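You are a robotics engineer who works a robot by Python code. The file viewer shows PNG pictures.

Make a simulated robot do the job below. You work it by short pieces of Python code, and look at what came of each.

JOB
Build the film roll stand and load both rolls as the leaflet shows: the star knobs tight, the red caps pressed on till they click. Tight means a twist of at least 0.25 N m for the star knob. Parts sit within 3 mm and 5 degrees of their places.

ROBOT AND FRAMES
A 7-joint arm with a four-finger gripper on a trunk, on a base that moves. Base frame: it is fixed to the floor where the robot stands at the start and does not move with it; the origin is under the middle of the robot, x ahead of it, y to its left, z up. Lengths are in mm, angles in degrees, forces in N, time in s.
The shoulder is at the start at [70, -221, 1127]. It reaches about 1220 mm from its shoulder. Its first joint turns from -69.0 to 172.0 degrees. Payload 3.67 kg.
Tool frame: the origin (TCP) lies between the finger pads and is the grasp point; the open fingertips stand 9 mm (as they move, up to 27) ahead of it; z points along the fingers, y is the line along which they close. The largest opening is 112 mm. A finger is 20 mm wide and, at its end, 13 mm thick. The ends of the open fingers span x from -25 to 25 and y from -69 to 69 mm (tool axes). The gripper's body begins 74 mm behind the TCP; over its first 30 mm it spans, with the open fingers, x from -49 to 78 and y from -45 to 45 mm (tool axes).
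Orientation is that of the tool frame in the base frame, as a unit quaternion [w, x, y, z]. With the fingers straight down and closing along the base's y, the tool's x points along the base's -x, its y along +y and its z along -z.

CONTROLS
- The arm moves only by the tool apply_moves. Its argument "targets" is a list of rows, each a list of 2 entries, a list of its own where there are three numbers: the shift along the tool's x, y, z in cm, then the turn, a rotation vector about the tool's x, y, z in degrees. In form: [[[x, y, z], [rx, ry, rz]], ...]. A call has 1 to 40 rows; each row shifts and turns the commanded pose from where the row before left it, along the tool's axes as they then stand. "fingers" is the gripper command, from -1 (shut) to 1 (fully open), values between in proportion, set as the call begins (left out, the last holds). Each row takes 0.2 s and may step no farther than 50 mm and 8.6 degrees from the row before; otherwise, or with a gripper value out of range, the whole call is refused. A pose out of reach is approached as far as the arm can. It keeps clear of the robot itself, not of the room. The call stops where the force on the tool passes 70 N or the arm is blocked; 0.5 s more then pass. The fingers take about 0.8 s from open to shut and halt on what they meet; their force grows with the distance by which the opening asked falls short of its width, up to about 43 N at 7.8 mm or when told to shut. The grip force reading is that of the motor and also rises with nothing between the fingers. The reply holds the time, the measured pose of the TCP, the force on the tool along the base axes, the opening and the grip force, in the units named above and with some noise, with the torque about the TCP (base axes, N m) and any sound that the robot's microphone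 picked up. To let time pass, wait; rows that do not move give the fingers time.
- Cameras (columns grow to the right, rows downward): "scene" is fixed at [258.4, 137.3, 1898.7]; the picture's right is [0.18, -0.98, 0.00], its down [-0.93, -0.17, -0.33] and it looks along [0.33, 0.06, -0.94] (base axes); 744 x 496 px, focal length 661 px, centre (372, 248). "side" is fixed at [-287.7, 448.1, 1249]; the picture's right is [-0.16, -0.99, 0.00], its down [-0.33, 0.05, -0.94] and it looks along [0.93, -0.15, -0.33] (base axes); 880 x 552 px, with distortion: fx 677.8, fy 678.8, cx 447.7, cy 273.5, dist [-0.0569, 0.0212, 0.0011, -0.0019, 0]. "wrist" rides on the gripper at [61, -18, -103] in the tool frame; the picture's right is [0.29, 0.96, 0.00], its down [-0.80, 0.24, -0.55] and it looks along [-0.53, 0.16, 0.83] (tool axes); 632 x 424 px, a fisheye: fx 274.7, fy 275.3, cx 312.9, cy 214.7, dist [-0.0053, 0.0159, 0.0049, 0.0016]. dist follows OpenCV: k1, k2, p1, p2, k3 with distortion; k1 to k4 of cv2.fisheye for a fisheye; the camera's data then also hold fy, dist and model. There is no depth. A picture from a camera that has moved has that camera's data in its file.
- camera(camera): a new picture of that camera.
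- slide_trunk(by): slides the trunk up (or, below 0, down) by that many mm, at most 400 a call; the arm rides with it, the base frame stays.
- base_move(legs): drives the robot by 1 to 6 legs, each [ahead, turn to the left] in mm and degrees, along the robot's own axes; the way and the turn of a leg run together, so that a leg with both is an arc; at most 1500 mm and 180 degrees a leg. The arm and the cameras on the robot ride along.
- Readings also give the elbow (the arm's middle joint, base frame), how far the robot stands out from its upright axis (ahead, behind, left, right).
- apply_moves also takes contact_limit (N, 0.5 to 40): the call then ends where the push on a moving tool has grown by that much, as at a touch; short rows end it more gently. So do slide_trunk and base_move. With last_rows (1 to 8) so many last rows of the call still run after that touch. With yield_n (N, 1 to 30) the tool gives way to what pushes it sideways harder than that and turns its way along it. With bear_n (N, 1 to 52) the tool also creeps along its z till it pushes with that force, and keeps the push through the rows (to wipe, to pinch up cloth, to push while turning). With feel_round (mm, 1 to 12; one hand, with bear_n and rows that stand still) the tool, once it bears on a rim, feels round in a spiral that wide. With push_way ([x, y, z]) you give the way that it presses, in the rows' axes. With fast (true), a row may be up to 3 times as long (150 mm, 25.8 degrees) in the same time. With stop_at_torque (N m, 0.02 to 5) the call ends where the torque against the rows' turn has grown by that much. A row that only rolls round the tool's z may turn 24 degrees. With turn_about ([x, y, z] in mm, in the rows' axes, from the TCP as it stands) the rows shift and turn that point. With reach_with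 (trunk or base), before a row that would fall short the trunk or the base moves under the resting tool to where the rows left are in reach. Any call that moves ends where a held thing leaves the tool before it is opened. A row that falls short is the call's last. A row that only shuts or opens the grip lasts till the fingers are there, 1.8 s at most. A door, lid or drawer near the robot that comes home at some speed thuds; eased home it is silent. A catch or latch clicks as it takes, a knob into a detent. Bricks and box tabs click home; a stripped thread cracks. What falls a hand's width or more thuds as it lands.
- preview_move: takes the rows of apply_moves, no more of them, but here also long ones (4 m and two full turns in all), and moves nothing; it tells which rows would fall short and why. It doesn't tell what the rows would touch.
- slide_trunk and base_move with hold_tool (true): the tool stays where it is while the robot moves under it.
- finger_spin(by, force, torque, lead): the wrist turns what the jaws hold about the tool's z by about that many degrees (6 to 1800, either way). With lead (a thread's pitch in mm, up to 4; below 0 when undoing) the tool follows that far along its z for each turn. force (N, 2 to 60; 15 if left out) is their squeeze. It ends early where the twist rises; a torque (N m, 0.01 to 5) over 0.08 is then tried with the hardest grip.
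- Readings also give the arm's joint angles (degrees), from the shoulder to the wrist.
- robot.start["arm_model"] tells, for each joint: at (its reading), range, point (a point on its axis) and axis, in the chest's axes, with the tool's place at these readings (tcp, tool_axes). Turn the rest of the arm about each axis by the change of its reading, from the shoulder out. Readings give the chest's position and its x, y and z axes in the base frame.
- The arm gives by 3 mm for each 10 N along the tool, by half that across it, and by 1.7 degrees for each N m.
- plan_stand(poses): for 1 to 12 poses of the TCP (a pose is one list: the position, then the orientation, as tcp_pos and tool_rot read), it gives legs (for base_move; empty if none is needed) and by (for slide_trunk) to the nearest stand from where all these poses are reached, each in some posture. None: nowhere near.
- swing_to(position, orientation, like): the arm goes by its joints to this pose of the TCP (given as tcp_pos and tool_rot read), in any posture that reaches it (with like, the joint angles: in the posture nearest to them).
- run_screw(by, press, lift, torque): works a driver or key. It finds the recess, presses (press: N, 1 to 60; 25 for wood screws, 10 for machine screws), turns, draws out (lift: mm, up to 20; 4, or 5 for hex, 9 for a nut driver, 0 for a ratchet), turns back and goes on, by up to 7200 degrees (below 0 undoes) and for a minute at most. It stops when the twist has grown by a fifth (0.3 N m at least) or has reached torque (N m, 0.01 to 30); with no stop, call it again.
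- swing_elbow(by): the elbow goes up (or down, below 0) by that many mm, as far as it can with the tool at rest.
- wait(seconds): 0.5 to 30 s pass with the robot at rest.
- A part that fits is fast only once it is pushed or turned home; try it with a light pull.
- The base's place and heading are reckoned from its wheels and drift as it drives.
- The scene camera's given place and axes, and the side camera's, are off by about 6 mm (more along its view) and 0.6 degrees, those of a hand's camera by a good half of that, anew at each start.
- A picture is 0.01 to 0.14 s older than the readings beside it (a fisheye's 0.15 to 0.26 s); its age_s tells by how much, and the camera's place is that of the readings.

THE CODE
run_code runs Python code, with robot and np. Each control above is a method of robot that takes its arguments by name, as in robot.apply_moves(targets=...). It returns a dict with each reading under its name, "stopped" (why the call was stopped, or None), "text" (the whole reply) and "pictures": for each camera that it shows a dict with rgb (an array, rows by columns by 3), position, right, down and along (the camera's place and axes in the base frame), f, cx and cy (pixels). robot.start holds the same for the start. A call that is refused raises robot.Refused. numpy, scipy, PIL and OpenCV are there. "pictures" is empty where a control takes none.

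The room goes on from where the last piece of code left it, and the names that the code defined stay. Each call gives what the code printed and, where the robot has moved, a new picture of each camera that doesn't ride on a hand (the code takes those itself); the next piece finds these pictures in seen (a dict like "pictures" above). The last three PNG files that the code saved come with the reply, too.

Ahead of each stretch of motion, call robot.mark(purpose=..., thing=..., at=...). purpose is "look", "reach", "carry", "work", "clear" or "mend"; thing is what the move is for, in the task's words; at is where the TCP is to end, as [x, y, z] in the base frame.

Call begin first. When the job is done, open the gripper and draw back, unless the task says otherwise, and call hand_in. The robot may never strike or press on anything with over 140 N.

Request:
begin()

```text
The code runs in /workdir/runs/start0.
time: 0.0
tcp_pos: [583.5, -225.7, 1017.8]
tool_rot: [0.0, 0.0, 1.0, 0.0]
ft_force: [-0.1, 0.0, 0.0]
ft_torque: [0.01, 0.01, 0.01]
opening: 111.9
grip_force: 0.0
joint angles: [160.9, -7.2, -4.9, 125.3, 14.0, -36.9, -13.6]
elbow: [272.7, -160.7, 1603.0]
trunk travel left (down, up): [-575.0, 265.0]
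robot x, y, heading: [4.5, -1.5, 0.1]
stands out: [648.0, 280.0, 300.0, 304.0]
chest position: [0.9, -0.8, 1126.0]
chest axes: [[1.0, 0.0, -0.0001], [0.0, 1.0, 0.0002], [0.0001, -0.0002, 1.0]]
at 0 s; pictures: scene, side
```

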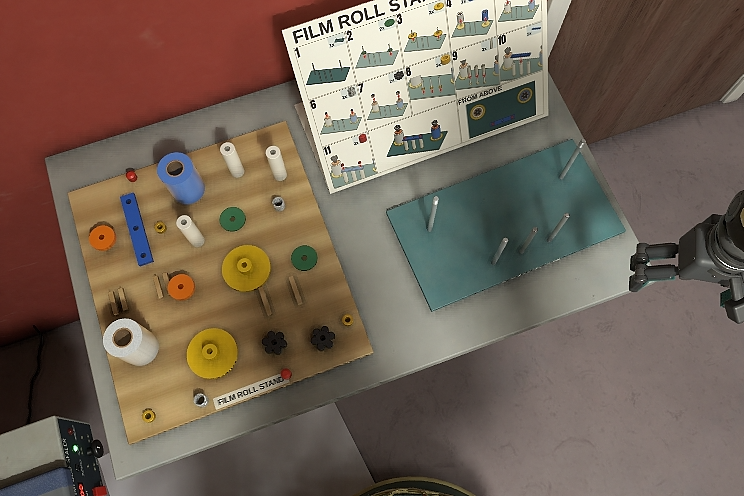

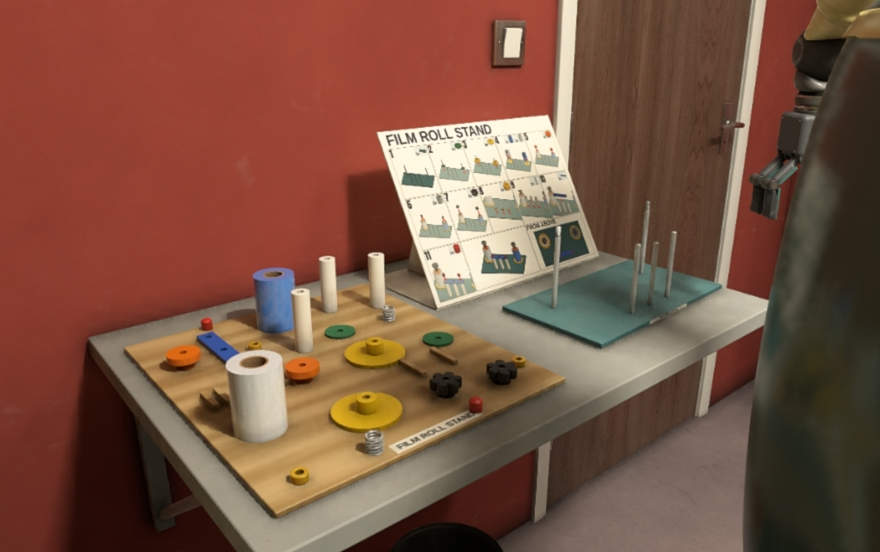

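```python
from PIL import Image
import cv2, os, json
print(os.getcwd())
st=robot.start
print(st.keys())
for k,v in st.items():
    if k!='pictures': print(k,v)
for k,p in st['pictures'].items():
    print(k,{a:b for a,b in p.items() if a!='rgb'})
def save(img,name,box=None,s=1):
    im=Image.fromarray(np.asarray(img).astype(np.uint8))
    if box: im=im.crop(box)
    if s!=1: im=im.resize((int(im.width*s),int(im.height*s)),Image.BICUBIC)
    im.save(name)
w=robot.camera(camera='wrist')
print(w.keys())
pw=w['pictures']['wrist']
print({a:b for a,b in pw.items() if a!='rgb'})
save(pw['rgb'],'w0.png',s=2)
save(st['pictures']['scene']['rgb'],'s0.png',(270,0,570,200),5)
save(st['pictures']['side']['rgb'],'d0.png',(370,105,610,315),6)
```

```text
/workdir/runs/start0
dict_keys(['stopped', 'text', 'time', 'tcp_pos', 'tool_rot', 'ft_force', 'ft_torque', 'opening', 'grip_force', 'joint angles', 'elbow', 'trunk travel left (down, up)', 'robot x, y, heading', 'stands out', 'chest position', 'chest axes', 'pictures', 'arm_model'])
stopped None
text time: 0.0
tcp_pos: [583.5, -225.7, 1017.8]
tool_rot: [0.0, 0.0, 1.0, 0.0]
ft_force: [-0.1, 0.0, 0.0]
ft_torque: [0.01, 0.01, 0.01]
opening: 111.9
grip_force: 0.0
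joint angles: [160.9, -7.2, -4.9, 125.3, 14.0, -36.9, -13.6]
elbow: [272.7, -160.7, 1603.0]
trunk travel left (down, up): [-575.0, 265.0]
robot x, y, heading: [4.5, -1.5, 0.1]
stands out: [648.0, 280.0, 300.0, 304.0]
chest position: [0.9, -0.8, 1126.0]
chest axes: [[1.0, 0.0, -0.0001], [0.0, 1.0, 0.0002], [0.0001, -0.0002, 1.0]]
time 0.0
tcp_pos [583.5, -225.7, 1017.8]
tool_rot [0.0, 0.0, 1.0, 0.0]
ft_force [-0.1, 0.0, 0.0]
ft_torque [0.01, 0.01, 0.01]
opening 111.9
grip_force 0.0
joint angles [160.9, -7.2, -4.9, 125.3, 14.0, -36.9, -13.6]
elbow [272.7, -160.7, 1603.0]
trunk travel left (down, up) [-575.0, 265.0]
robot x, y, heading [4.5, -1.5, 0.1]
stands out [648.0, 280.0, 300.0, 304.0]
chest position [0.9, -0.8, 1126.0]
chest axes [[1.0, 0.0, -0.0001], [0.0, 1.0, 0.0002], [0.0001, -0.0002, 1.0]]
arm_model {'at': [160.88, -7.19, -4.88, 125.28, 14.04, -36.91, -13.57], 'range': [[-66.0, 170.0], [-23.0, 147.0], [-147.0, 147.0], [2.0, 144.0], [-164.0, 164.0], [-115.0, 115.0], [-172.0, 172.0]], 'point': [[69.8, -135.9, 0.1], [69.8, -221.2, 0.1], [120.5, -201.6, 146.4], [273.3, -159.1, 476.1], [392.6, -178.8, 374.6], [583.2, -225.0, 113.7], [583.2, -225.0, 58.7]], 'axis': [[0.0, -1.0, 0.0002], [0.9449, -0.0001, -0.3273], [0.3248, 0.1254, 0.9374], [0.0396, 0.9885, -0.146], [0.5839, -0.1414, -0.7994], [-0.2351, -0.972, 0.0003], [0.0003, -0.0003, -1.0]], 'slides': [False, False, False, False, False, False, False], 'tcp': [583.2, -225.1, -107.8], 'tool_axes': [[-1.0, 0.0004, -0.0003], [0.0004, 1.0, -0.0003], [0.0003, -0.0003, -1.0]]}
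scene {'position': array([ 258.4,  137.3, 1898.7]), 'right': array([ 0.177 , -0.9842,  0.    ]), 'down': array([-0.9275, -0.1668, -0.3346]), 'along': array([ 0.3293,  0.0592, -0.9424]), 'f': 660.6, 'cx': 372.0, 'cy': 248.0, 'age_s': 0.03}
wrist {'position': array([ 521.7, -244. , 1121.9]), 'right': array([-0.2888,  0.9574,  0.0014]), 'down': array([0.7984, 0.24  , 0.5521]), 'along': array([ 0.5283,  0.1606, -0.8337]), 'f': 274.7, 'cx': 312.9, 'cy': 214.7, 'fy': 275.3, 'dist': array([-0.0053,  0.0159,  0.0049,  0.0016]), 'model': 'fisheye', 'age_s': 0.204}
side {'position': array([-287.7,  448.1, 1249. ]), 'right': array([-0.1617, -0.9868,  0.    ]), 'down': array([-0.3301,  0.0541, -0.9424]), 'along': array([ 0.93  , -0.1524, -0.3345]), 'f': 677.8, 'cx': 447.7, 'cy': 273.5, 'fy': 678.8, 'dist': array([-0.0569,  0.0212,  0.0011, -0.0019,  0.    ]), 'model': 'radial', 'age_s': 0.022}
dict_keys(['stopped', 'text', 'taken', 'pictures'])
{'position': array([ 521.7, -244. , 1121.9]), 'right': array([-0.2888,  0.9574,  0.0014]), 'down': array([0.7984, 0.24  , 0.5521]), 'along': array([ 0.5283,  0.1606, -0.8337]), 'f': 274.7, 'cx': 312.9, 'cy': 214.7, 'fy': 275.3, 'dist': array([-0.0053,  0.0159,  0.0049,  0.0016]), 'model': 'fisheye', 'age_s': 0.204}
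at 0 s; pictures: w0.png, s0.png, d0.png
```

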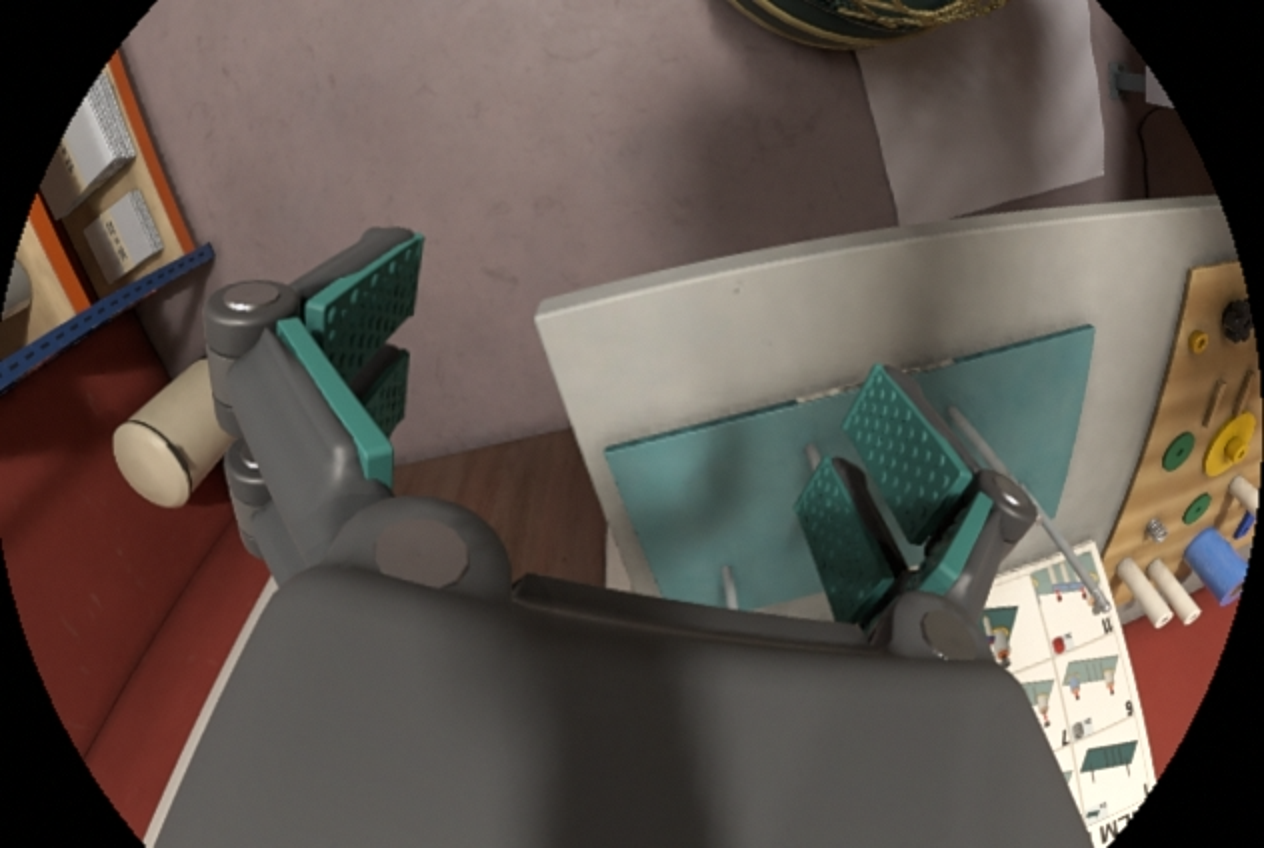

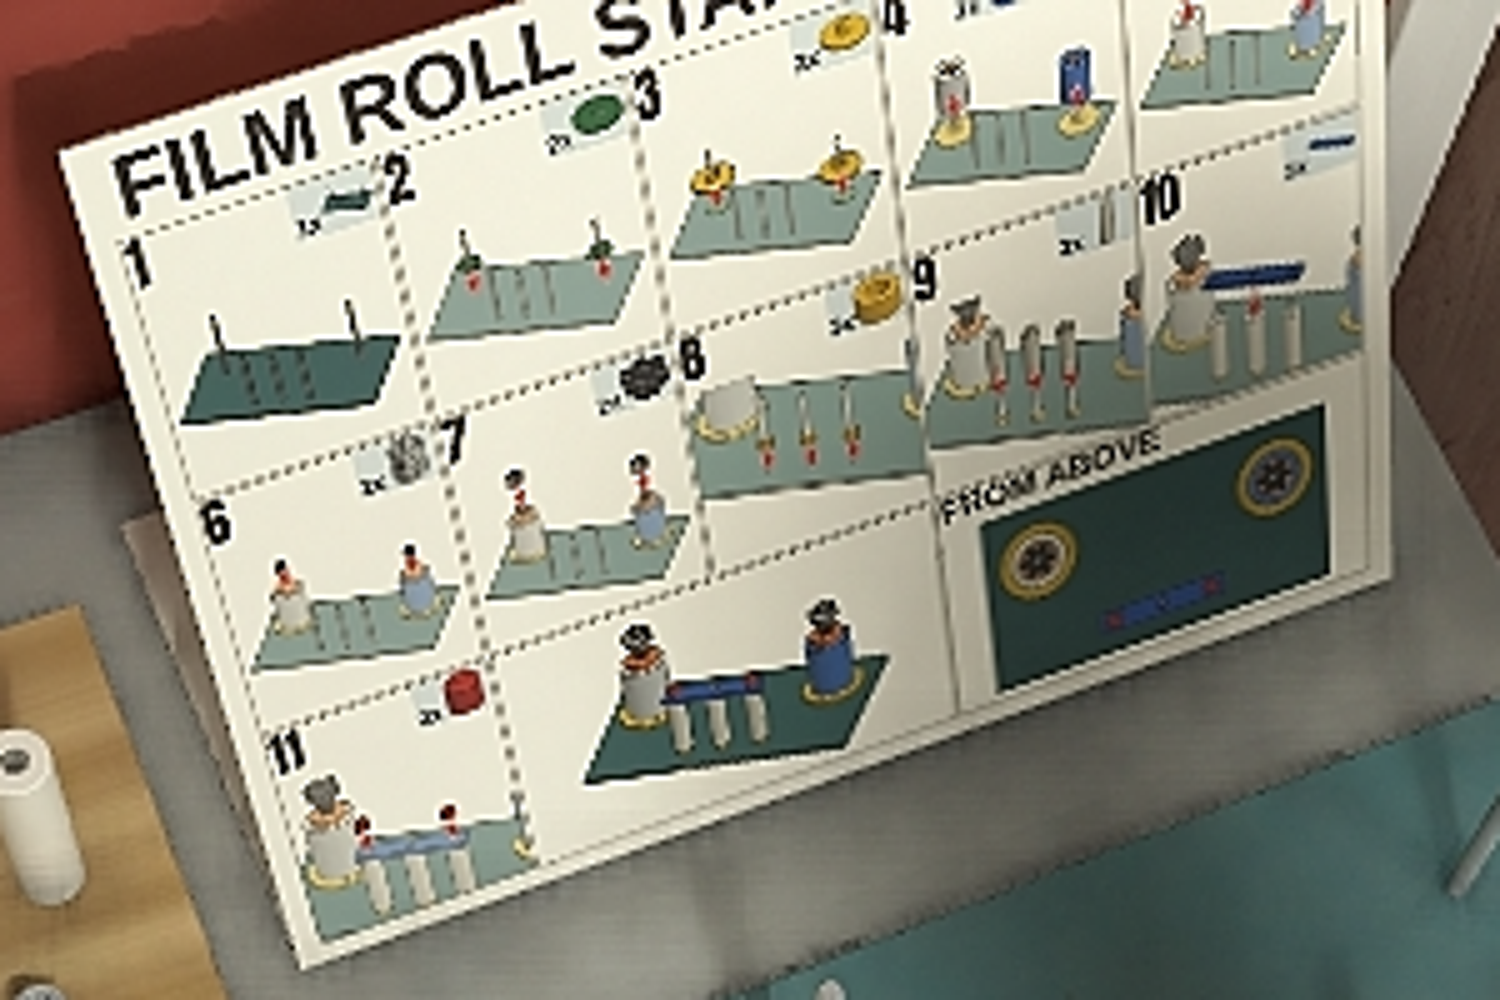

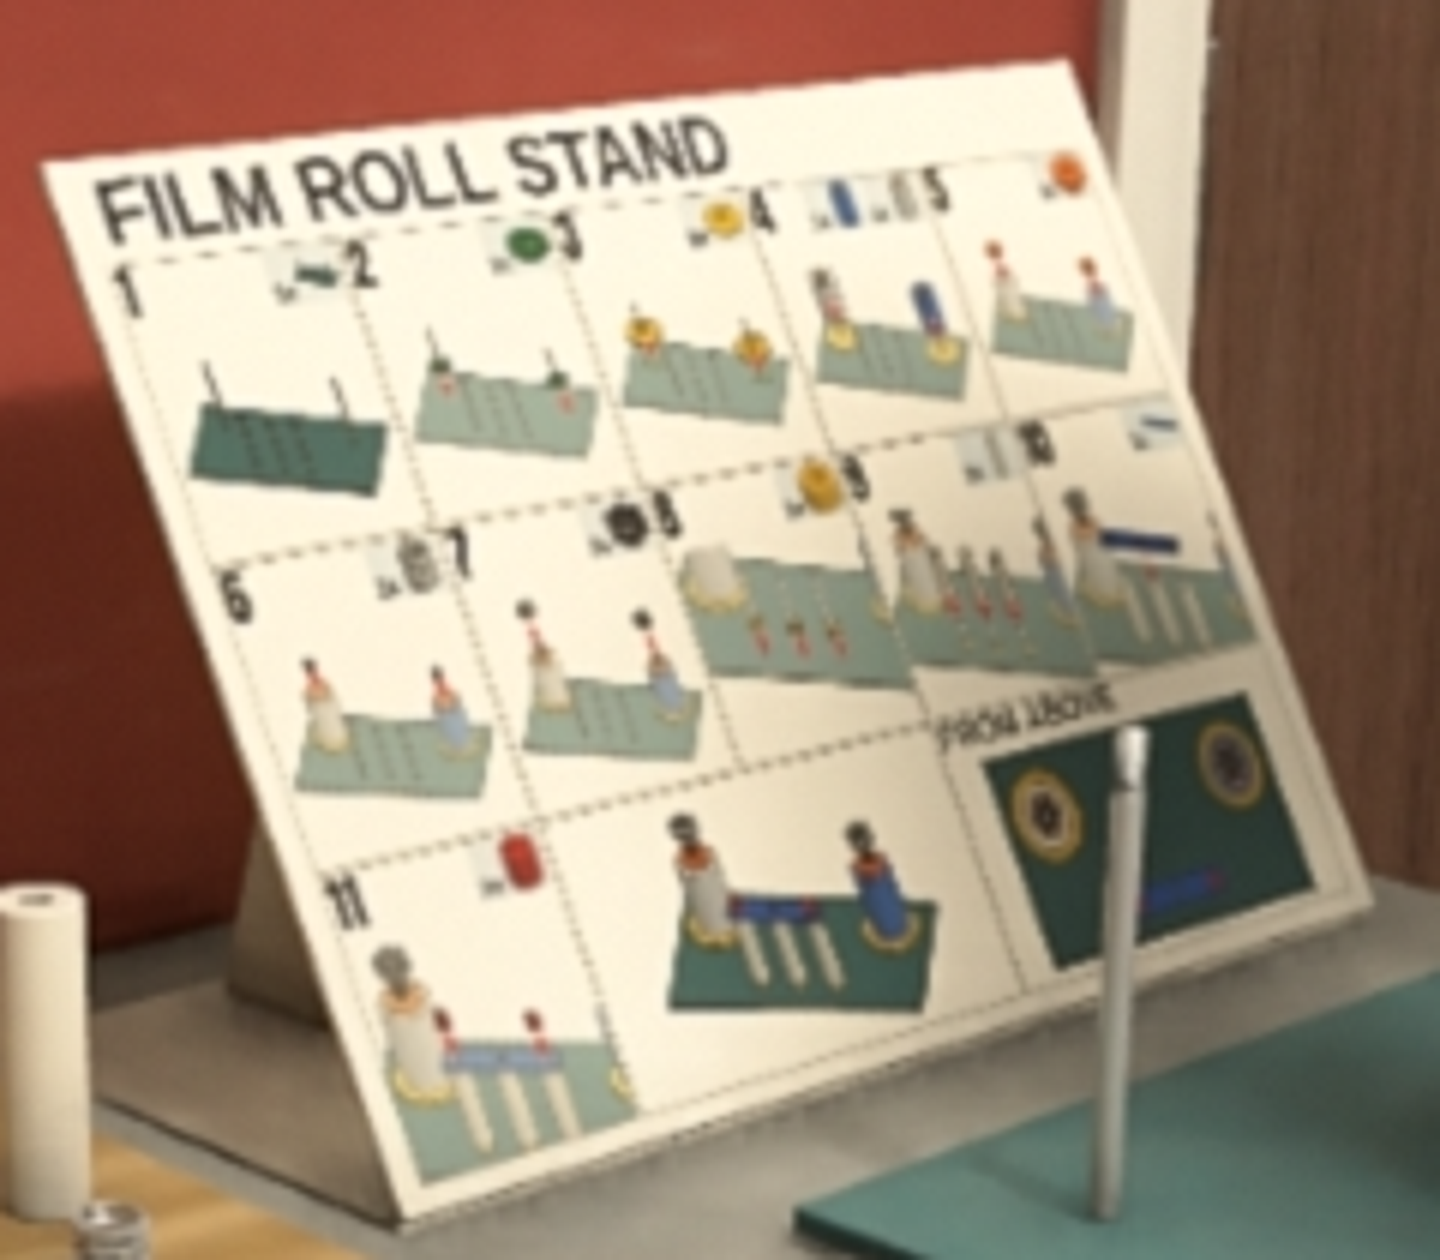

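```python
def avg(cam,n=6):
    ps=[robot.camera(camera=cam)['pictures'][cam] for i in range(n)]
    p=dict(ps[-1]); p['rgb']=np.mean([q['rgb'].astype(float) for q in ps],axis=0)
    return p
S0=avg('scene',8); D0=avg('side',8)
print({a:b for a,b in S0.items() if a!='rgb'})
save(S0['rgb'],'s0.png',(60,110,380,450),4)
save(D0['rgb'],'d0.png',(110,235,570,525),3.5)
save(D0['rgb'],'d1.png',(490,185,730,355),6)
```

```text
{'position': array([ 258.4,  137.3, 1898.7]), 'right': array([ 0.177 , -0.9842,  0.    ]), 'down': array([-0.9275, -0.1668, -0.3346]), 'along': array([ 0.3293,  0.0592, -0.9424]), 'f': 660.6, 'cx': 372.0, 'cy': 248.0, 'age_s': 0.03}
at 0 s; pictures: s0.png, d0.png, d1.png
```

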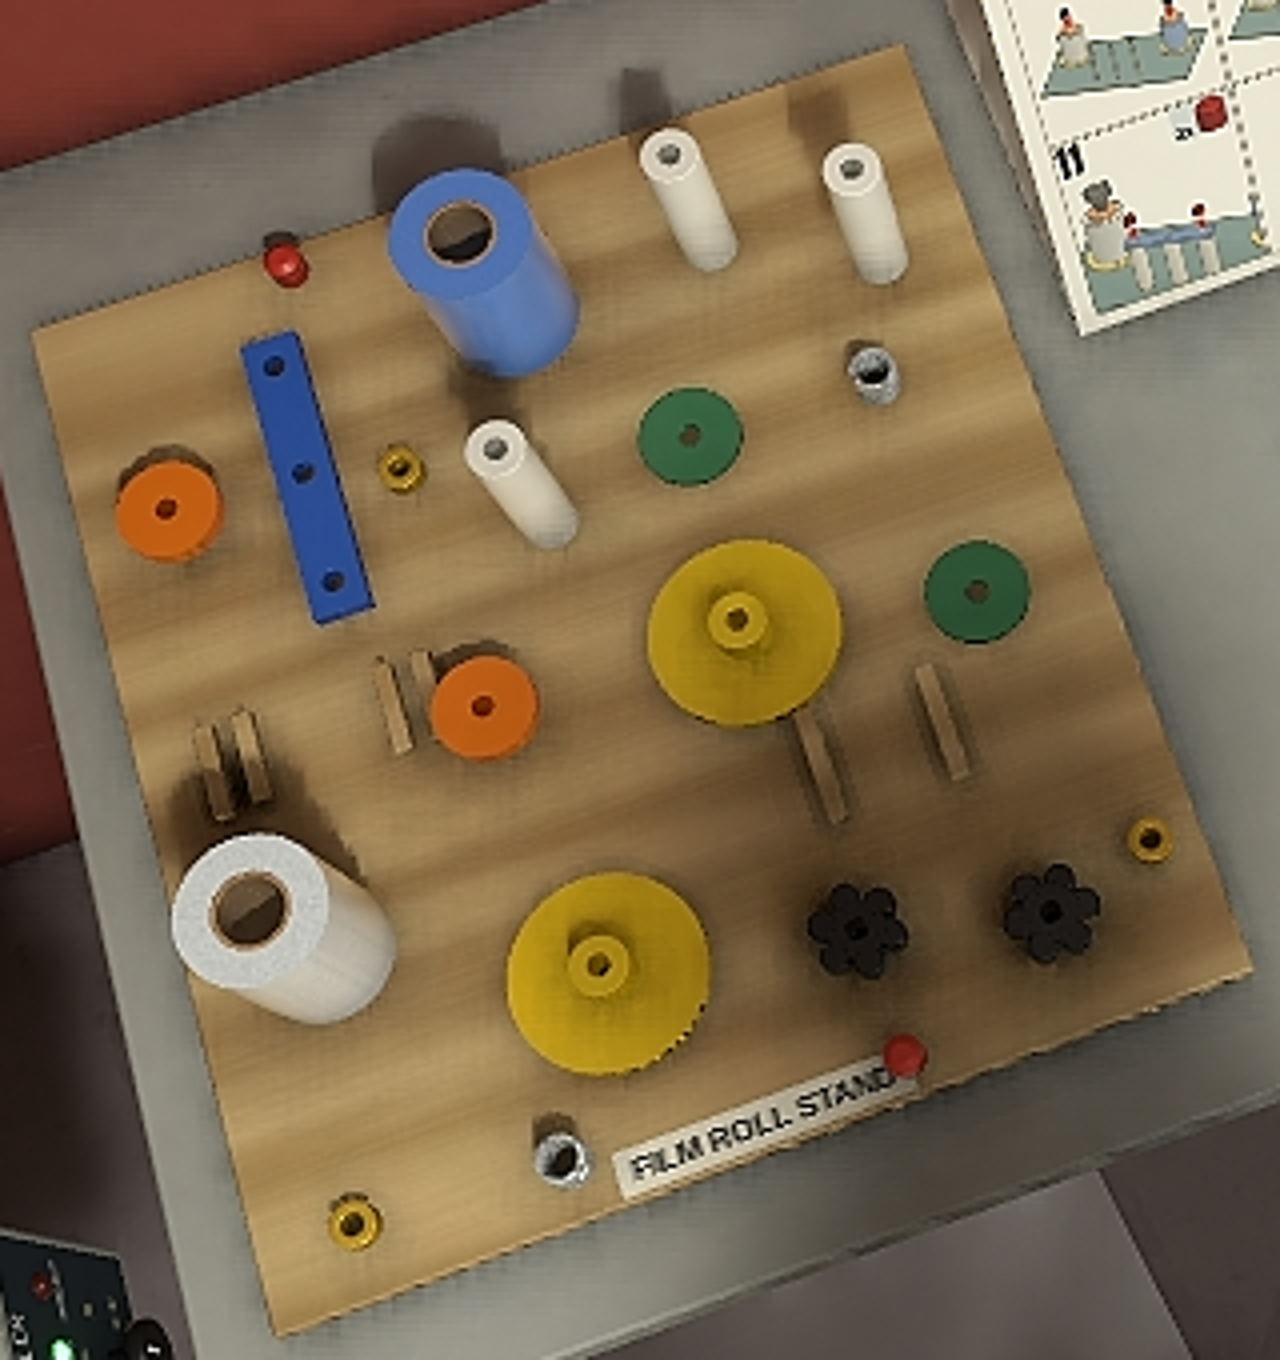

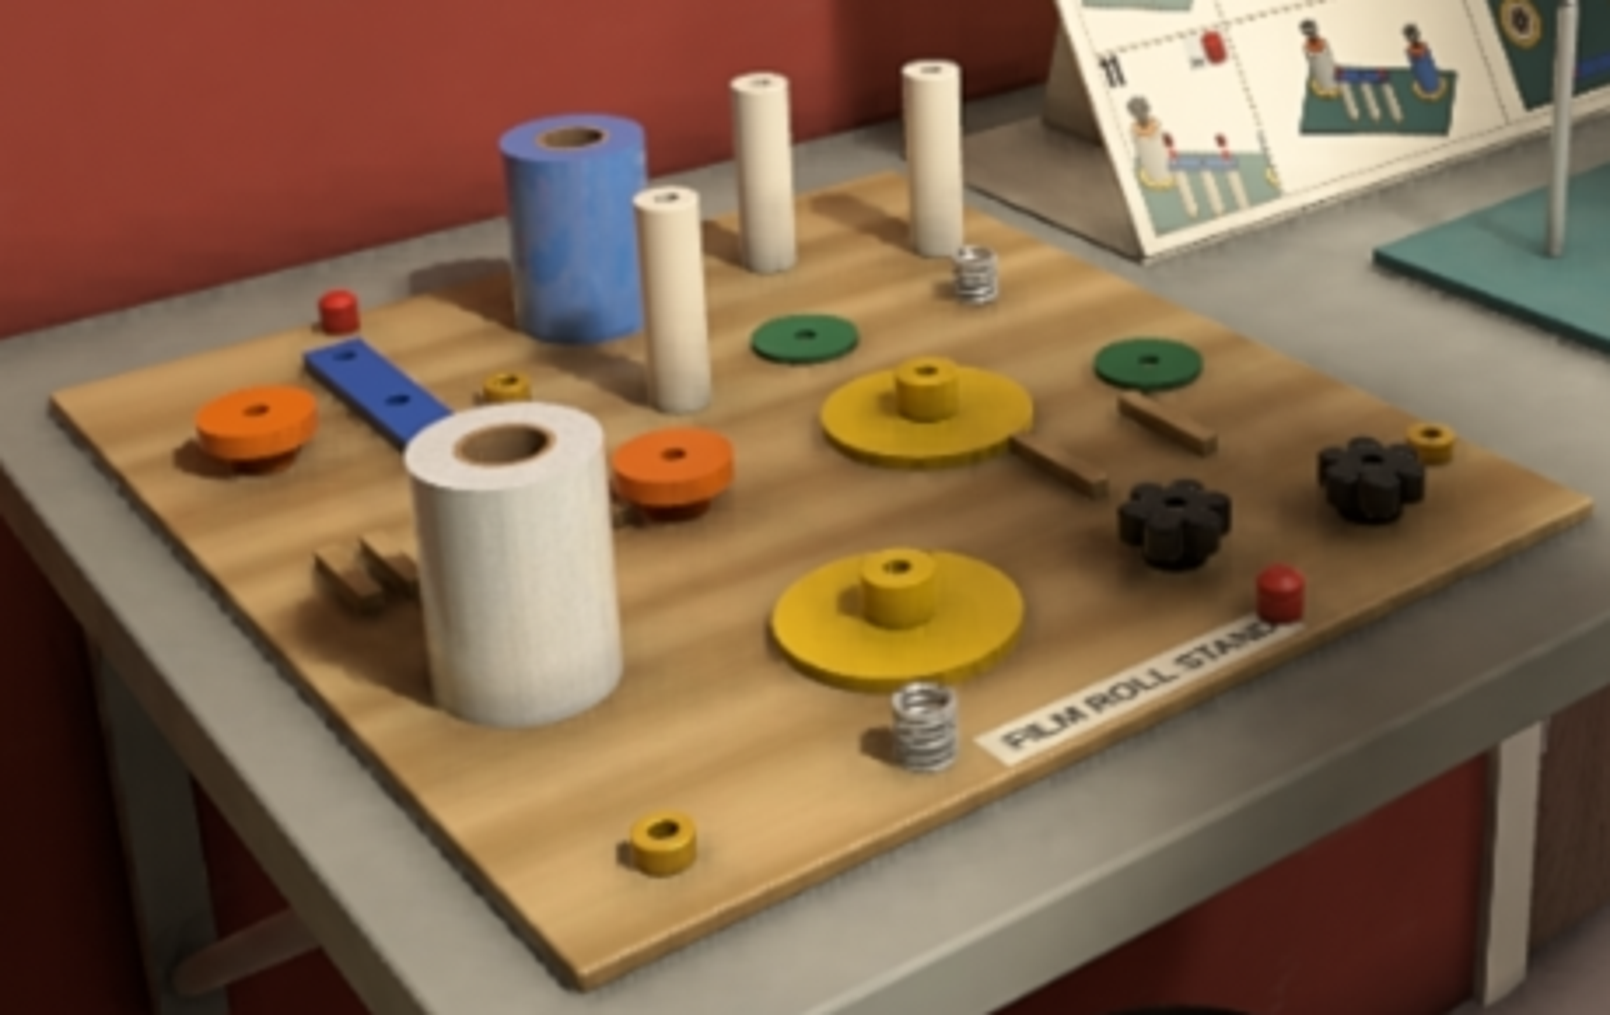

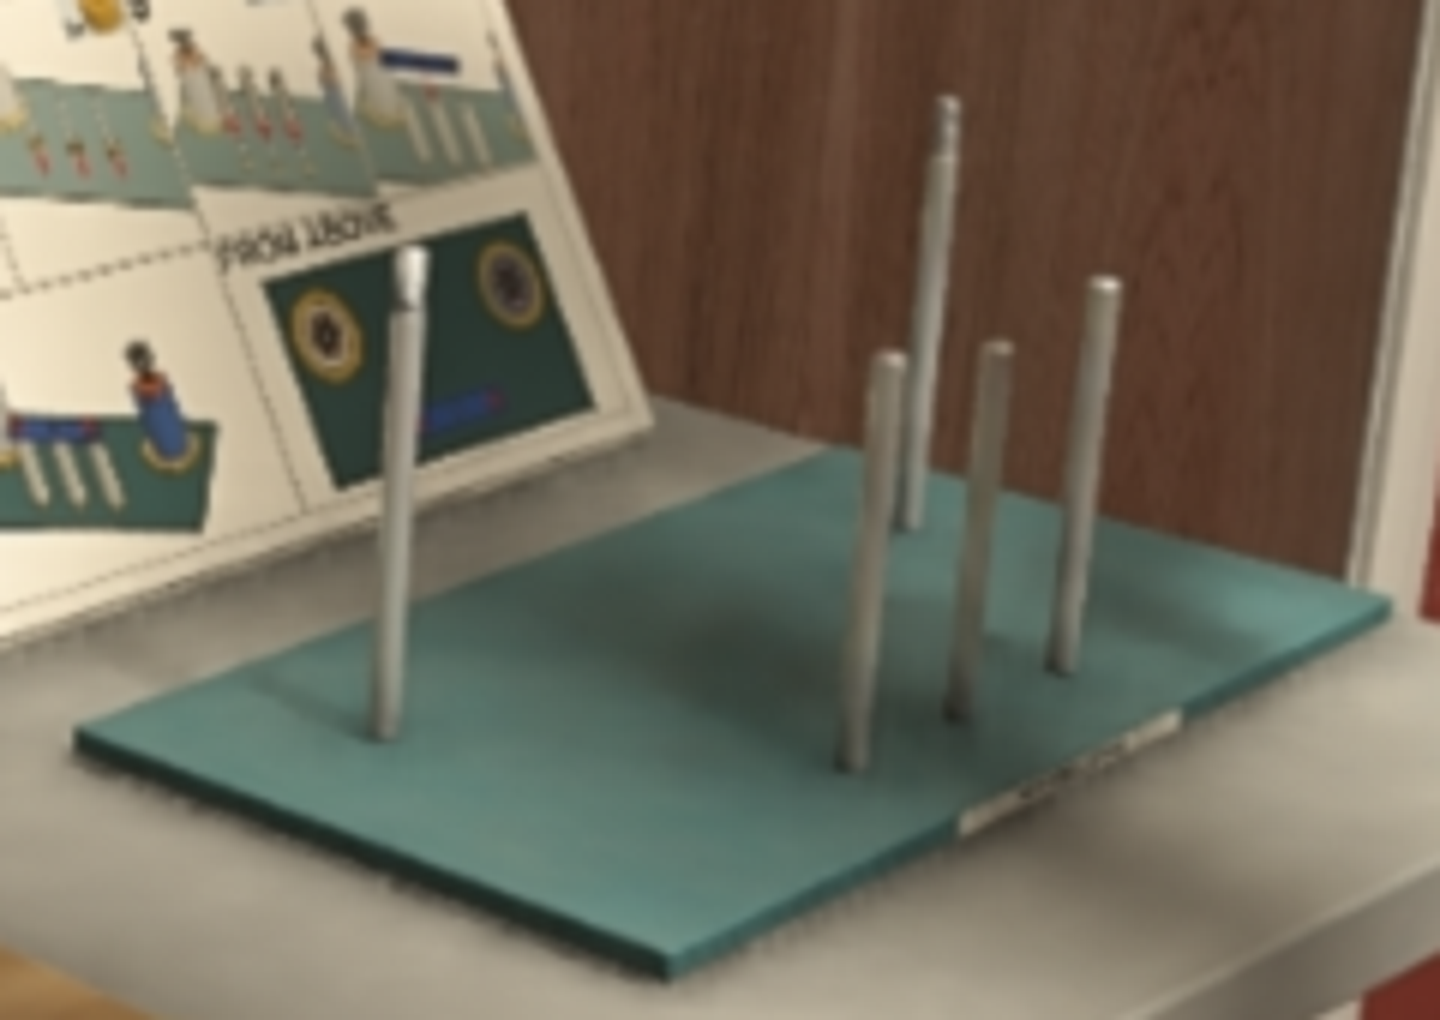

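```python
from scipy.spatial.transform import Rotation as Rot
from scipy.optimize import least_squares
def camR(p):
    R=np.array([p['right'],p['down'],p['along']],float)
    u,s,vt=np.linalg.svd(R); return u@vt
def proj(p,X):
    X=np.atleast_2d(np.asarray(X,float)); c=(X-p['position'])@camR(p).T
    fx=p['f']; fy=p.get('fy',fx); m=p.get('model')
    if m=='fisheye':
        r=np.hypot(c[:,0],c[:,1]); th=np.arctan2(r,c[:,2]); k=p['dist']
        td=th*(1+k[0]*th**2+k[1]*th**4+k[2]*th**6+k[3]*th**8)
        s=td/np.maximum(r,1e-9); x=c[:,0]*s; y=c[:,1]*s
    else:
        x=c[:,0]/c[:,2]; y=c[:,1]/c[:,2]
        if m=='radial':
            k1,k2,p1,p2,k3=p['dist']; r2=x*x+y*y; f=1+k1*r2+k2*r2**2+k3*r2**3
            x,y=x*f+2*p1*x*y+p2*(r2+2*x*x), y*f+p1*(r2+2*y*y)+2*p2*x*y
    return np.stack([fx*x+p['cx'],fy*y+p['cy']],1)
def ray(p,uv):
    uv=np.atleast_2d(np.asarray(uv,float)); fx=p['f']; fy=p.get('fy',fx); m=p.get('model')
    x=(uv[:,0]-p['cx'])/fx; y=(uv[:,1]-p['cy'])/fy
    if m=='fisheye':
        td=np.hypot(x,y); th=td.copy(); k=p['dist']
        for i in range(30):
            f=th*(1+k[0]*th**2+k[1]*th**4+k[2]*th**6+k[3]*th**8)-td
            df=1+3*k[0]*th**2+5*k[1]*th**4+7*k[2]*th**6+9*k[3]*th**8
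            th=th-f/df
        s=np.sin(th)/np.maximum(td,1e-9); d=np.stack([x*s,y*s,np.cos(th)],1)
    else:
        if m=='radial':
            k1,k2,p1,p2,k3=p['dist']; x0,y0=x.copy(),y.copy()
            for i in range(30):
                r2=x*x+y*y; f=1+k1*r2+k2*r2**2+k3*r2**3
                x,y=(x0-2*p1*x*y-p2*(r2+2*x*x))/f,(y0-p1*(r2+2*y*y)-2*p2*x*y)/f
        d=np.stack([x,y,np.ones_like(x)],1)
    d=d/np.linalg.norm(d,axis=1,keepdims=True)
    return d@camR(p)
def onz(p,uv,z):
    d=ray(p,uv); t=(z-p['position'][2])/d[:,2]; return np.squeeze(p['position']+d*t[:,None])
def tri(obs):
    A=np.zeros((3,3)); b=np.zeros(3)
    for p,uv in obs:
        d=ray(p,uv)[0]; M=np.eye(3)-np.outer(d,d); A+=M; b+=M@p['position']
    X=np.linalg.solve(A,b)
    return X,[np.round(proj(p,X)[0]-uv,2) for p,uv in obs]
np.set_printoptions(precision=2,suppress=True,linewidth=160)
save(S0['rgb'],'s1.png',(375,125,645,325),6)
save(S0['rgb'],'s2.png',(280,0,560,200),5)
```

```text
at 0 s; pictures: s1.png, s2.png
```

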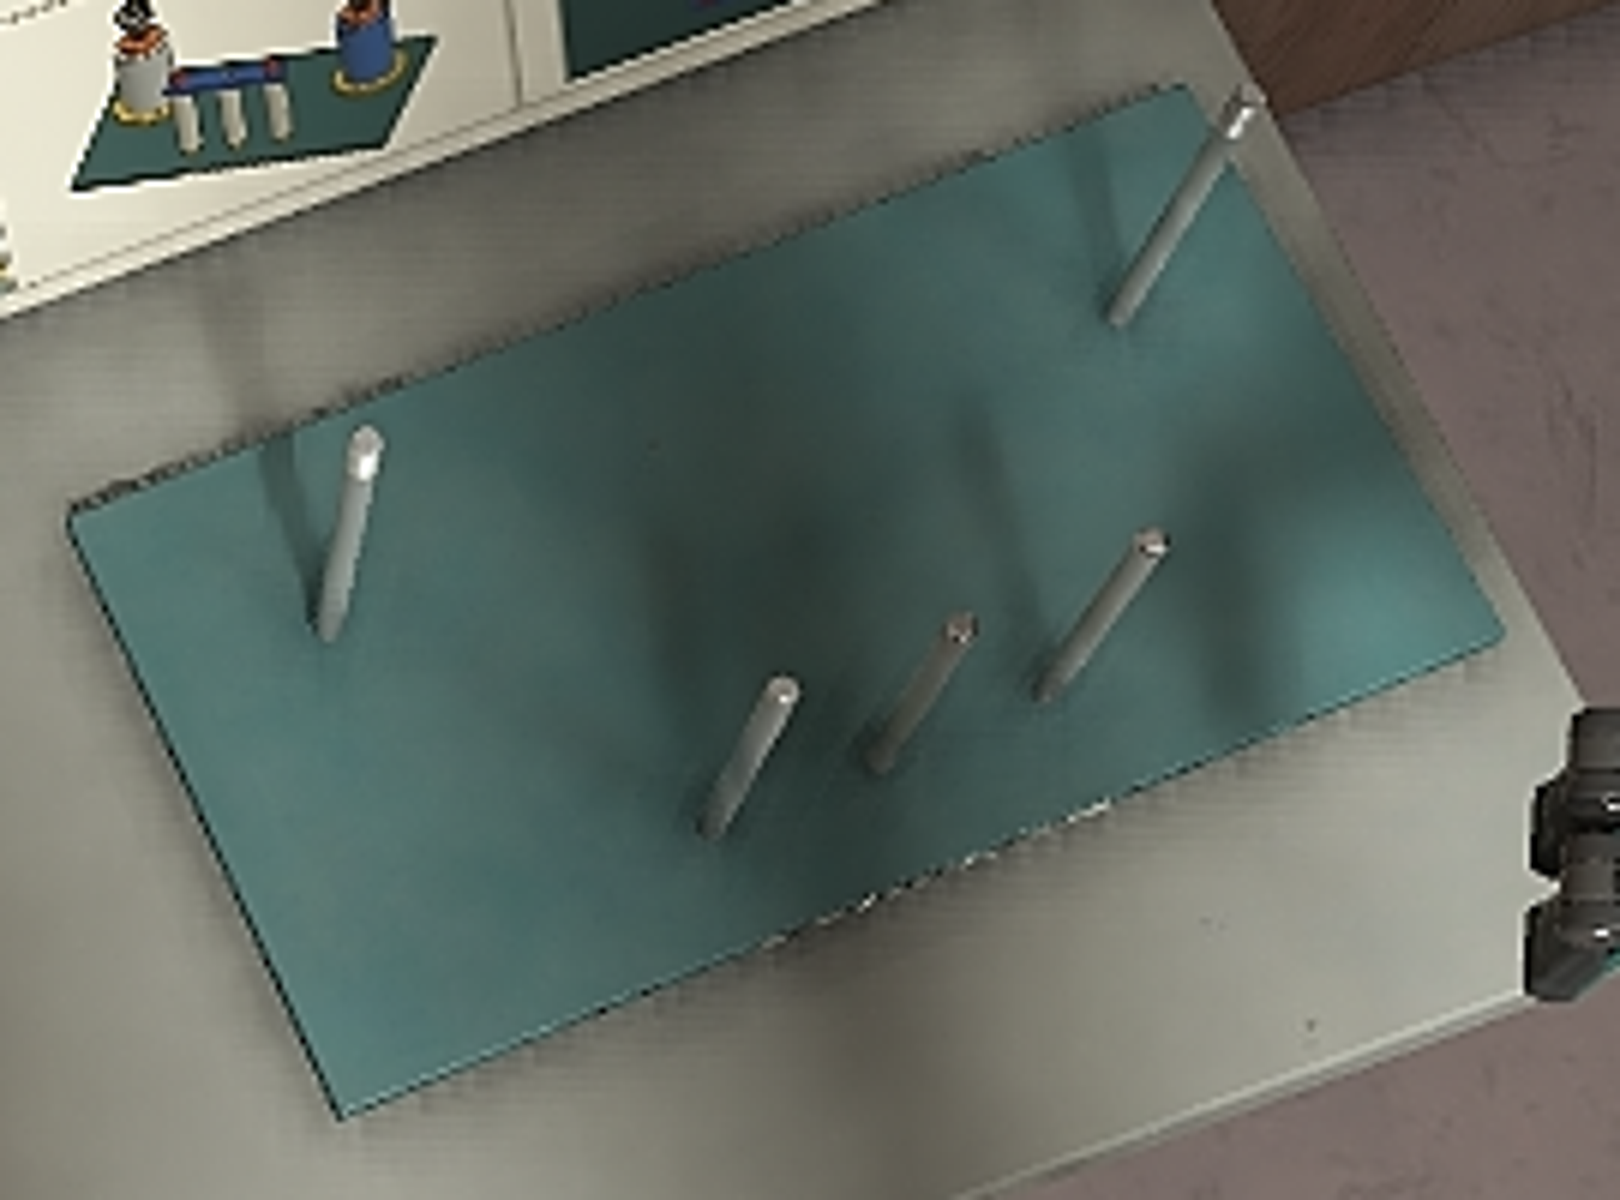

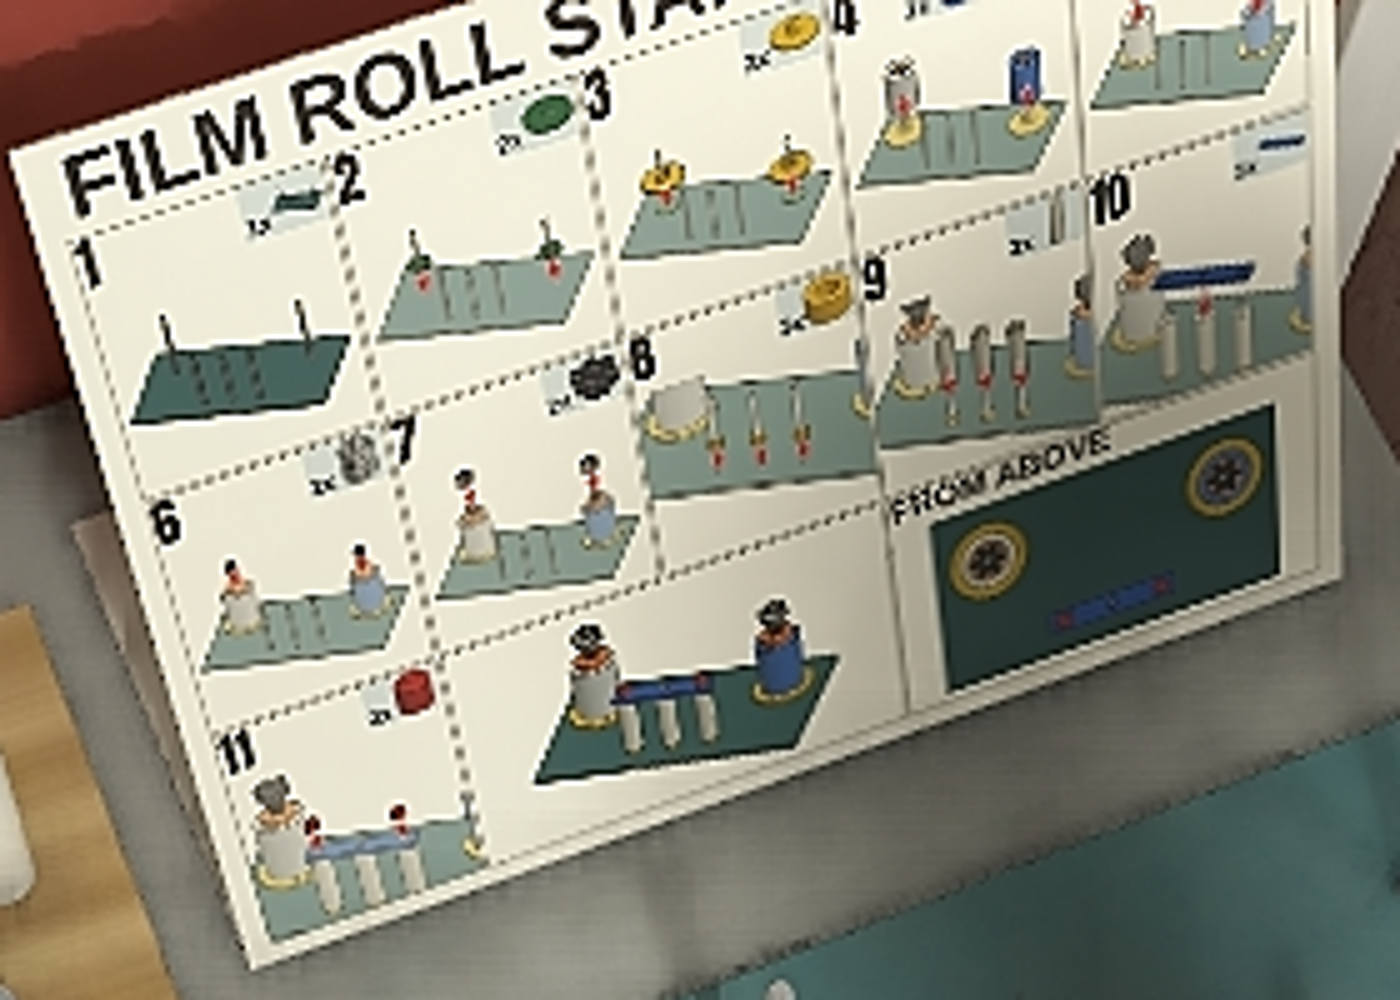

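```python
c1=lambda X,Y:(375+X/6,125+Y/6); e1=lambda X,Y:(490+X/6,185+Y/6)
c2=lambda X,Y:(60+X/4,110+Y/4); e2=lambda X,Y:(110+X/3.5,235+Y/3.5)
F={}
for n,a,b in [('bBL',(70,517),(78,733)),('bFL',(342,1115),(668,958)),('bFR',(1503,630),(1390,598)),('bBR',(1184,88),(835,447)),
 ('SLt',(367,441),(411,252)),('SLb',(328,628),(384,735)),('SRt',(1245,103),(948,100)),('SRb',(1119,315),(908,526)),
 ('PLt',(783,691),(890,357)),('PMt',(961,628),(997,347)),('PRt',(1152,544),(1104,284)),('PLb',(712,826),(852,765)),('PMb',(879,761),(958,714)),('PRb',(1047,690),(1062,668))]:
    F[n]=(np.array(c1(*a)),np.array(e1(*b)))
for n,a,b in [('wBL',(33,330),(50,400)),('wBR',(903,44),(893,172)),('wFR',(1251,968),(1592,498)),('wFL',(277,1335),(582,975)),
 ('G1',(690,436),(805,334)),('G2',(977,591),(1148,360)),('Y1',(737,619),(926,371)),('Y2',(598,964),(898,567)),
 ('RB',(461,233),(572,137)),('RW',(250,909),(505,444)),('O1',(166,509),(256,410)),('O2',(483,706),(673,455)),
 ('T1',(495,448),(667,198)),('T2',(669,154),(760,82)),('T3',(852,168),(931,69)),('Sp1',(872,370),(975,255)),('Sp2',(560,1157),(924,697)),
 ('K1',(856,930),(1176,501)),('K2',(1051,911),(1372,459)),('C1',(400,467),(506,381)),('C2',(1150,839),(1431,434)),('C3',(353,1223),(663,829)),
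 ('R1',(285,263),(338,298)),('R2',(904,1054),(1280,575)),('B1',(273,366),(345,356)),('B2',(302,472),(398,400))]:
    F[n]=(np.array(c2(*a)),np.array(e2(*b)))
P0={}
for n,(a,b) in F.items():
    X,r=tri([(S0,a),(D0,b)]); P0[n]=X; print(n,X,r)
```

```text
bBL [705.08 192.72 828.18] [array([-0.7 , -0.41]), array([0.86, 0.2 ])]
bFL [541.13  88.   829.92] [array([-0.67, -0.47]), array([0.95, 0.17])]
bFR [ 744.11 -221.18  828.  ] [array([-0.94, -0.68]), array([1.15, 0.1 ])]
bBR [ 905.66 -115.53  827.68] [array([-1.52, -0.98]), array([1.68, 0.23])]
SLt [681.71 114.11 966.37] [array([-0.66, -0.41]), array([0.76, 0.15])]
SLb [682.83 113.41 831.33] [array([-0.72, -0.46]), array([0.91, 0.18])]
SRt [819.95 -99.95 966.09] [array([-1.01, -0.66]), array([1.08, 0.12])]
SRb [ 824.47 -103.01  829.26] [array([-1.  , -0.67]), array([1.16, 0.16])]
PLt [641.11  -1.74 944.94] [array([-0.56, -0.39]), array([0.69, 0.09])]
PMt [670.13 -46.35 936.74] [array([-0.7 , -0.49]), array([0.85, 0.1 ])]
PRt [699.46 -91.47 943.73] [array([-0.84, -0.59]), array([0.98, 0.1 ])]
PLb [642.46  -3.01 831.41] [array([-0.56, -0.39]), array([0.73, 0.11])]
PMb [670.49 -47.01 831.74] [array([-0.85, -0.61]), array([1.1 , 0.15])]
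PRb [700.92 -92.73 830.56] [array([-0.72, -0.52]), array([0.91, 0.12])]
wBL [641.23 759.27 825.56] [array([-2.53, -0.63]), array([2.97, 0.99])]
wBR [850.43 408.01 827.22] [array([-1.23, -0.58]), array([1.34, 0.41])]
wFR [455.64 172.07 830.53] [array([-0.33, -0.23]), array([0.5, 0.1])]
wFL [247.72 520.85 827.77] [array([-0.96, -0.32]), array([1.59, 0.43])]
G1 [640.73 454.76 834.24] [array([-1.38, -0.59]), array([1.67, 0.5 ])]
G2 [593.29 316.22 833.95] [array([-0.9 , -0.47]), array([1.15, 0.3 ])]
Y1 [557.64 408.99 852.53] [array([-0.97, -0.44]), array([1.24, 0.36])]
Y2 [407.08 427.99 853.  ] [array([-0.7, -0.3]), array([1.  , 0.28])]
RB [683.82 547.54 912.49] [array([-1.64, -0.6 ]), array([1.8 , 0.63])]
RW [395.45 546.85 913.26] [array([-1.25, -0.37]), array([1.69, 0.53])]
O1 [562.48 660.24 852.12] [array([-1.97, -0.53]), array([2.4 , 0.79])]
O2 [502.69 503.68 851.48] [array([-1.27, -0.47]), array([1.65, 0.5 ])]
T1 [591.76 504.85 917.59] [array([-1.12, -0.42]), array([1.31, 0.43])]
T2 [732.34 469.53 917.2 ] [array([-1.16, -0.49]), array([1.25, 0.42])]
T3 [739.66 393.04 916.94] [array([-1.11, -0.52]), array([1.21, 0.38])]
Sp1 [678.85 379.84 849.9 ] [array([-1.11, -0.53]), array([1.31, 0.38])]
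Sp2 [331.59 423.89 850.83] [array([-0.85, -0.38]), array([1.31, 0.36])]
K1 [438.79 330.04 852.18] [array([-0.61, -0.32]), array([0.87, 0.22])]
K2 [460.32 254.77 851.23] [array([-0.51, -0.31]), array([0.74, 0.17])]
C1 [602.86 573.3  838.89] [array([-1.72, -0.58]), array([2.07, 0.67])]
C2 [499.   222.07 839.4 ] [array([-0.44, -0.27]), array([0.62, 0.14])]
C3 [293.55 500.3  839.15] [array([-1.06, -0.38]), array([1.68, 0.47])]
R1 [685.45 649.94 844.28] [array([-2.57, -0.81]), array([2.92, 0.99])]
R2 [395.06 301.61 845.04] [array([-0.72, -0.42]), array([1.1 , 0.27])]
B1 [638.86 641.62 838.31] [array([-1.75, -0.54]), array([2.05, 0.68])]
B2 [593.26 614.24 838.26] [array([-1.63, -0.51]), array([1.97, 0.64])]
at 0 s; pictures: none, as the robot has not moved
```

```python
def Rdown(psi): return Rot.from_euler('z',psi,degrees=True)*Rot.from_euler('y',180,degrees=True)
def quat(R):
    q=R.as_quat(); return [float(q[3]),float(q[0]),float(q[1]),float(q[2])]
def fromq(q): return Rot.from_quat([q[1],q[2],q[3],q[0]])
def pose(p,psi): return [float(v) for v in p]+quat(Rdown(psi))
poses=[pose((685,650,860),40),pose((562,660,865),40),pose((593,614,860),31),pose((293,500,860),40),pose((499,222,860),30),pose((822,-101,1080),10),pose((822,-101,890),10),pose((641,-2,860),-57),pose((700,-92,1060),-57),pose((682,114,1080),10),pose((684,548,1000),40),pose((395,547,900),40)]
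print(robot.plan_stand(poses=poses))
am=st['arm_model']
def fk(q):
    R=np.eye(3); t=np.zeros(3); pts=[]
    for i in range(7):
        a=np.array(am['axis'][i]); a=a/np.linalg.norm(a); p=np.array(am['point'][i])
        pts.append(R@p+t)
        Ri=Rot.from_rotvec(a*np.radians(q[i]-am['at'][i])).as_matrix()
        t=R@(p-Ri@p)+t; R=R@Ri
    return R@np.array(am['tcp'])+t, R@np.array(am['tool_axes']).T, pts
rng=np.array(am['range'])
def ik(p,R,q0):
    def f(q):
        pp,RR,_=fk(q)
        return np.r_[(pp-p),5*np.degrees(Rot.from_matrix(RR@R.T).as_rotvec()),0.01*(q-q0),0.05*np.maximum(0,25-(q-rng[:,0])),0.05*np.maximum(0,25-(rng[:,1]-q))]
    s=least_squares(f,np.clip(q0,rng[:,0]+1,rng[:,1]-1),bounds=(rng[:,0],rng[:,1]))
    return s.x,np.linalg.norm(s.fun[:6])
for h in (30,40,50,60):
    print('heading',h)
    Rb=Rot.from_euler('z',h,degrees=True).as_matrix()
    for ps in poses:
        p=Rb.T@(np.array(ps[:3])-[0,0,1126]); R=Rb.T@fromq(ps[3:]).as_matrix()
        q,e=ik(p,R,np.array(am['at'])); print(np.round(ps[:3]),np.round(q),round(e,1))
for uv in [(115,478),(630,291),(46,157),(332,192),(548,116)]:
    print(uv,onz(S0,uv,822))
```

```text
{'stopped': None, 'text': 'legs: [[0.0, 45.0], [318.2, 0.0], [0.0, -45.0]]\nby: 200.0', 'legs': [[0.0, 45.0], [318.2, 0.0], [0.0, -45.0]], 'by': 200.0, 'pictures': {}}
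heading 30
[685. 650. 860.] [105. -16.  38.  43. -36. -69.  30.] 0.0
[562. 660. 865.] [111. -16.  46.  59. -42. -64.  45.] 0.0
[593. 614. 860.] [114. -13.  40.  66. -38. -59.  50.] 0.0
[293. 500. 860.] [128. -15.  53. 105. -51. -43.  79.] 0.0
[499. 222. 860.] [146.  -8.  17. 128. -10. -17.  28.] 0.0
[ 822. -101. 1080.] [151.   0. -32. 104.  19. -53. -21.] 0.0
[ 822. -101.  890.] [140.  12. -23. 107.  12. -33. -15.] 0.0
[641.  -2. 860.] [144.  -2. -15. 129.  34. -19.  44.] 0.0
[ 700.  -92. 1060.] [157.  -7. -32. 121.  25. -46.  40.] 0.0
[ 682.  114. 1080.] [161.  -2.  -4. 114.   4. -47.  15.] 0.0
[ 684.  548. 1000.] [126.  -8.  33.  66. -24. -64.  28.] 0.0
[395. 547. 900.] [128. -13.  49.  94. -41. -49.  62.] 0.0
heading 40
[685. 650. 860.] [113.  -8.  24.  56. -22. -60.  28.] 0.0
[562. 660. 865.] [118.  -9.  32.  69. -30. -55.  42.] 0.0
[593. 614. 860.] [121.  -8.  26.  75. -24. -50.  46.] 0.0
[293. 500. 860.] [135. -13.  43. 110. -40. -34.  74.] 0.0
[499. 222. 860.] [147.  -6.   7. 134.   4. -13.  15.] 0.0
[ 822. -101. 1080.] [150.   2. -48. 108.  26. -53. -30.] 0.0
[ 822. -101.  890.] [145.  19. -34. 111.  11. -31. -17.] 0.0
[641.  -2. 860.] [144.   2. -27. 133.  48. -19.  27.] 0.0
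[ 700.  -92. 1060.] [154.  -7. -49. 125.  33. -48.  29.] 0.0
[ 682.  114. 1080.] [162.  -5. -19. 119.  14. -46.   3.] 0.0
[ 684.  548. 1000.] [132.  -4.  18.  75. -13. -58.  22.] 0.0
[395. 547. 900.] [134. -10.  37. 100. -31. -41.  57.] 0.0
heading 50
[685. 650. 860.] [119.  -3.   9.  66.  -8. -53.  22.] 0.0
[562. 660. 865.] [124.  -6.  18.  77. -16. -48.  35.] 0.0
[593. 614. 860.] [126.  -5.  13.  83. -11. -44.  38.] 0.0
[293. 500. 860.] [140. -12.  31. 116. -26. -27.  65.] 0.0
[499. 222. 860.] [148.  -1.  -3. 139.  17. -10.   1.] 0.0
[ 822. -101. 1080.] [150.   6. -61. 110.  30. -54. -37.] 0.0
[ 822. -101.  890.] [148.  23. -48. 114.  21. -30. -29.] 0.0
[641.  -2. 860.] [146.   9. -38. 137.  53. -17.  18.] 0.0
[ 700.  -92. 1060.] [150.  -5. -64. 127.  39. -50.  19.] 0.0
[ 682.  114. 1080.] [160.  -7. -36. 123.  24. -47.  -9.] 0.0
[ 684.  548. 1000.] [137.  -1.   4.  83.  -2. -53.  15.] 0.0
[395. 547. 900.] [139.  -8.  25. 106. -19. -35.  50.] 0.0
heading 60
[685. 650. 860.] [123.  -0.  -6.  75.   7. -48.  13.] 0.0
[562. 660. 865.] [128.  -3.   4.  85.  -2. -43.  26.] 0.0
[593. 614. 860.] [129.  -2.  -1.  90.   3. -40.  28.] 0.0
[293. 500. 860.] [143. -10.  21. 121. -12. -22.  54.] 0.0
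[499. 222. 860.] [150.   5. -14. 143.  24.  -7.  -9.] 0.0
[ 822. -101. 1080.] [150.  11. -75. 112.  33. -54. -44.] 0.0
[ 822. -101.  890.] [149.  27. -62. 115.  32. -32. -43.] 0.0
[641.  -2. 860.] [147.  15. -52. 139.  62. -19.   4.] 0.0
[ 700.  -92. 1060.] [148.   1. -78. 129.  42. -51.  11.] 0.0
[ 682.  114. 1080.] [156.  -8. -53. 127.  32. -49. -21.] 0.0
[ 684.  548. 1000.] [140.   1. -10.  90.   8. -50.   7.] 0.0
[395. 547. 900.] [143.  -6.  14. 112.  -8. -31.  41.] 0.0
(115, 478) [194.87 527.8  822.  ]
(630, 291) [ 635.92 -237.96  822.  ]
(46, 157) [702.54 819.5  822.  ]
(332, 192) [726.31 293.91 822.  ]
(548, 116) [949.28 -71.37 822.  ]
at 0 s; pictures: scene, side
```

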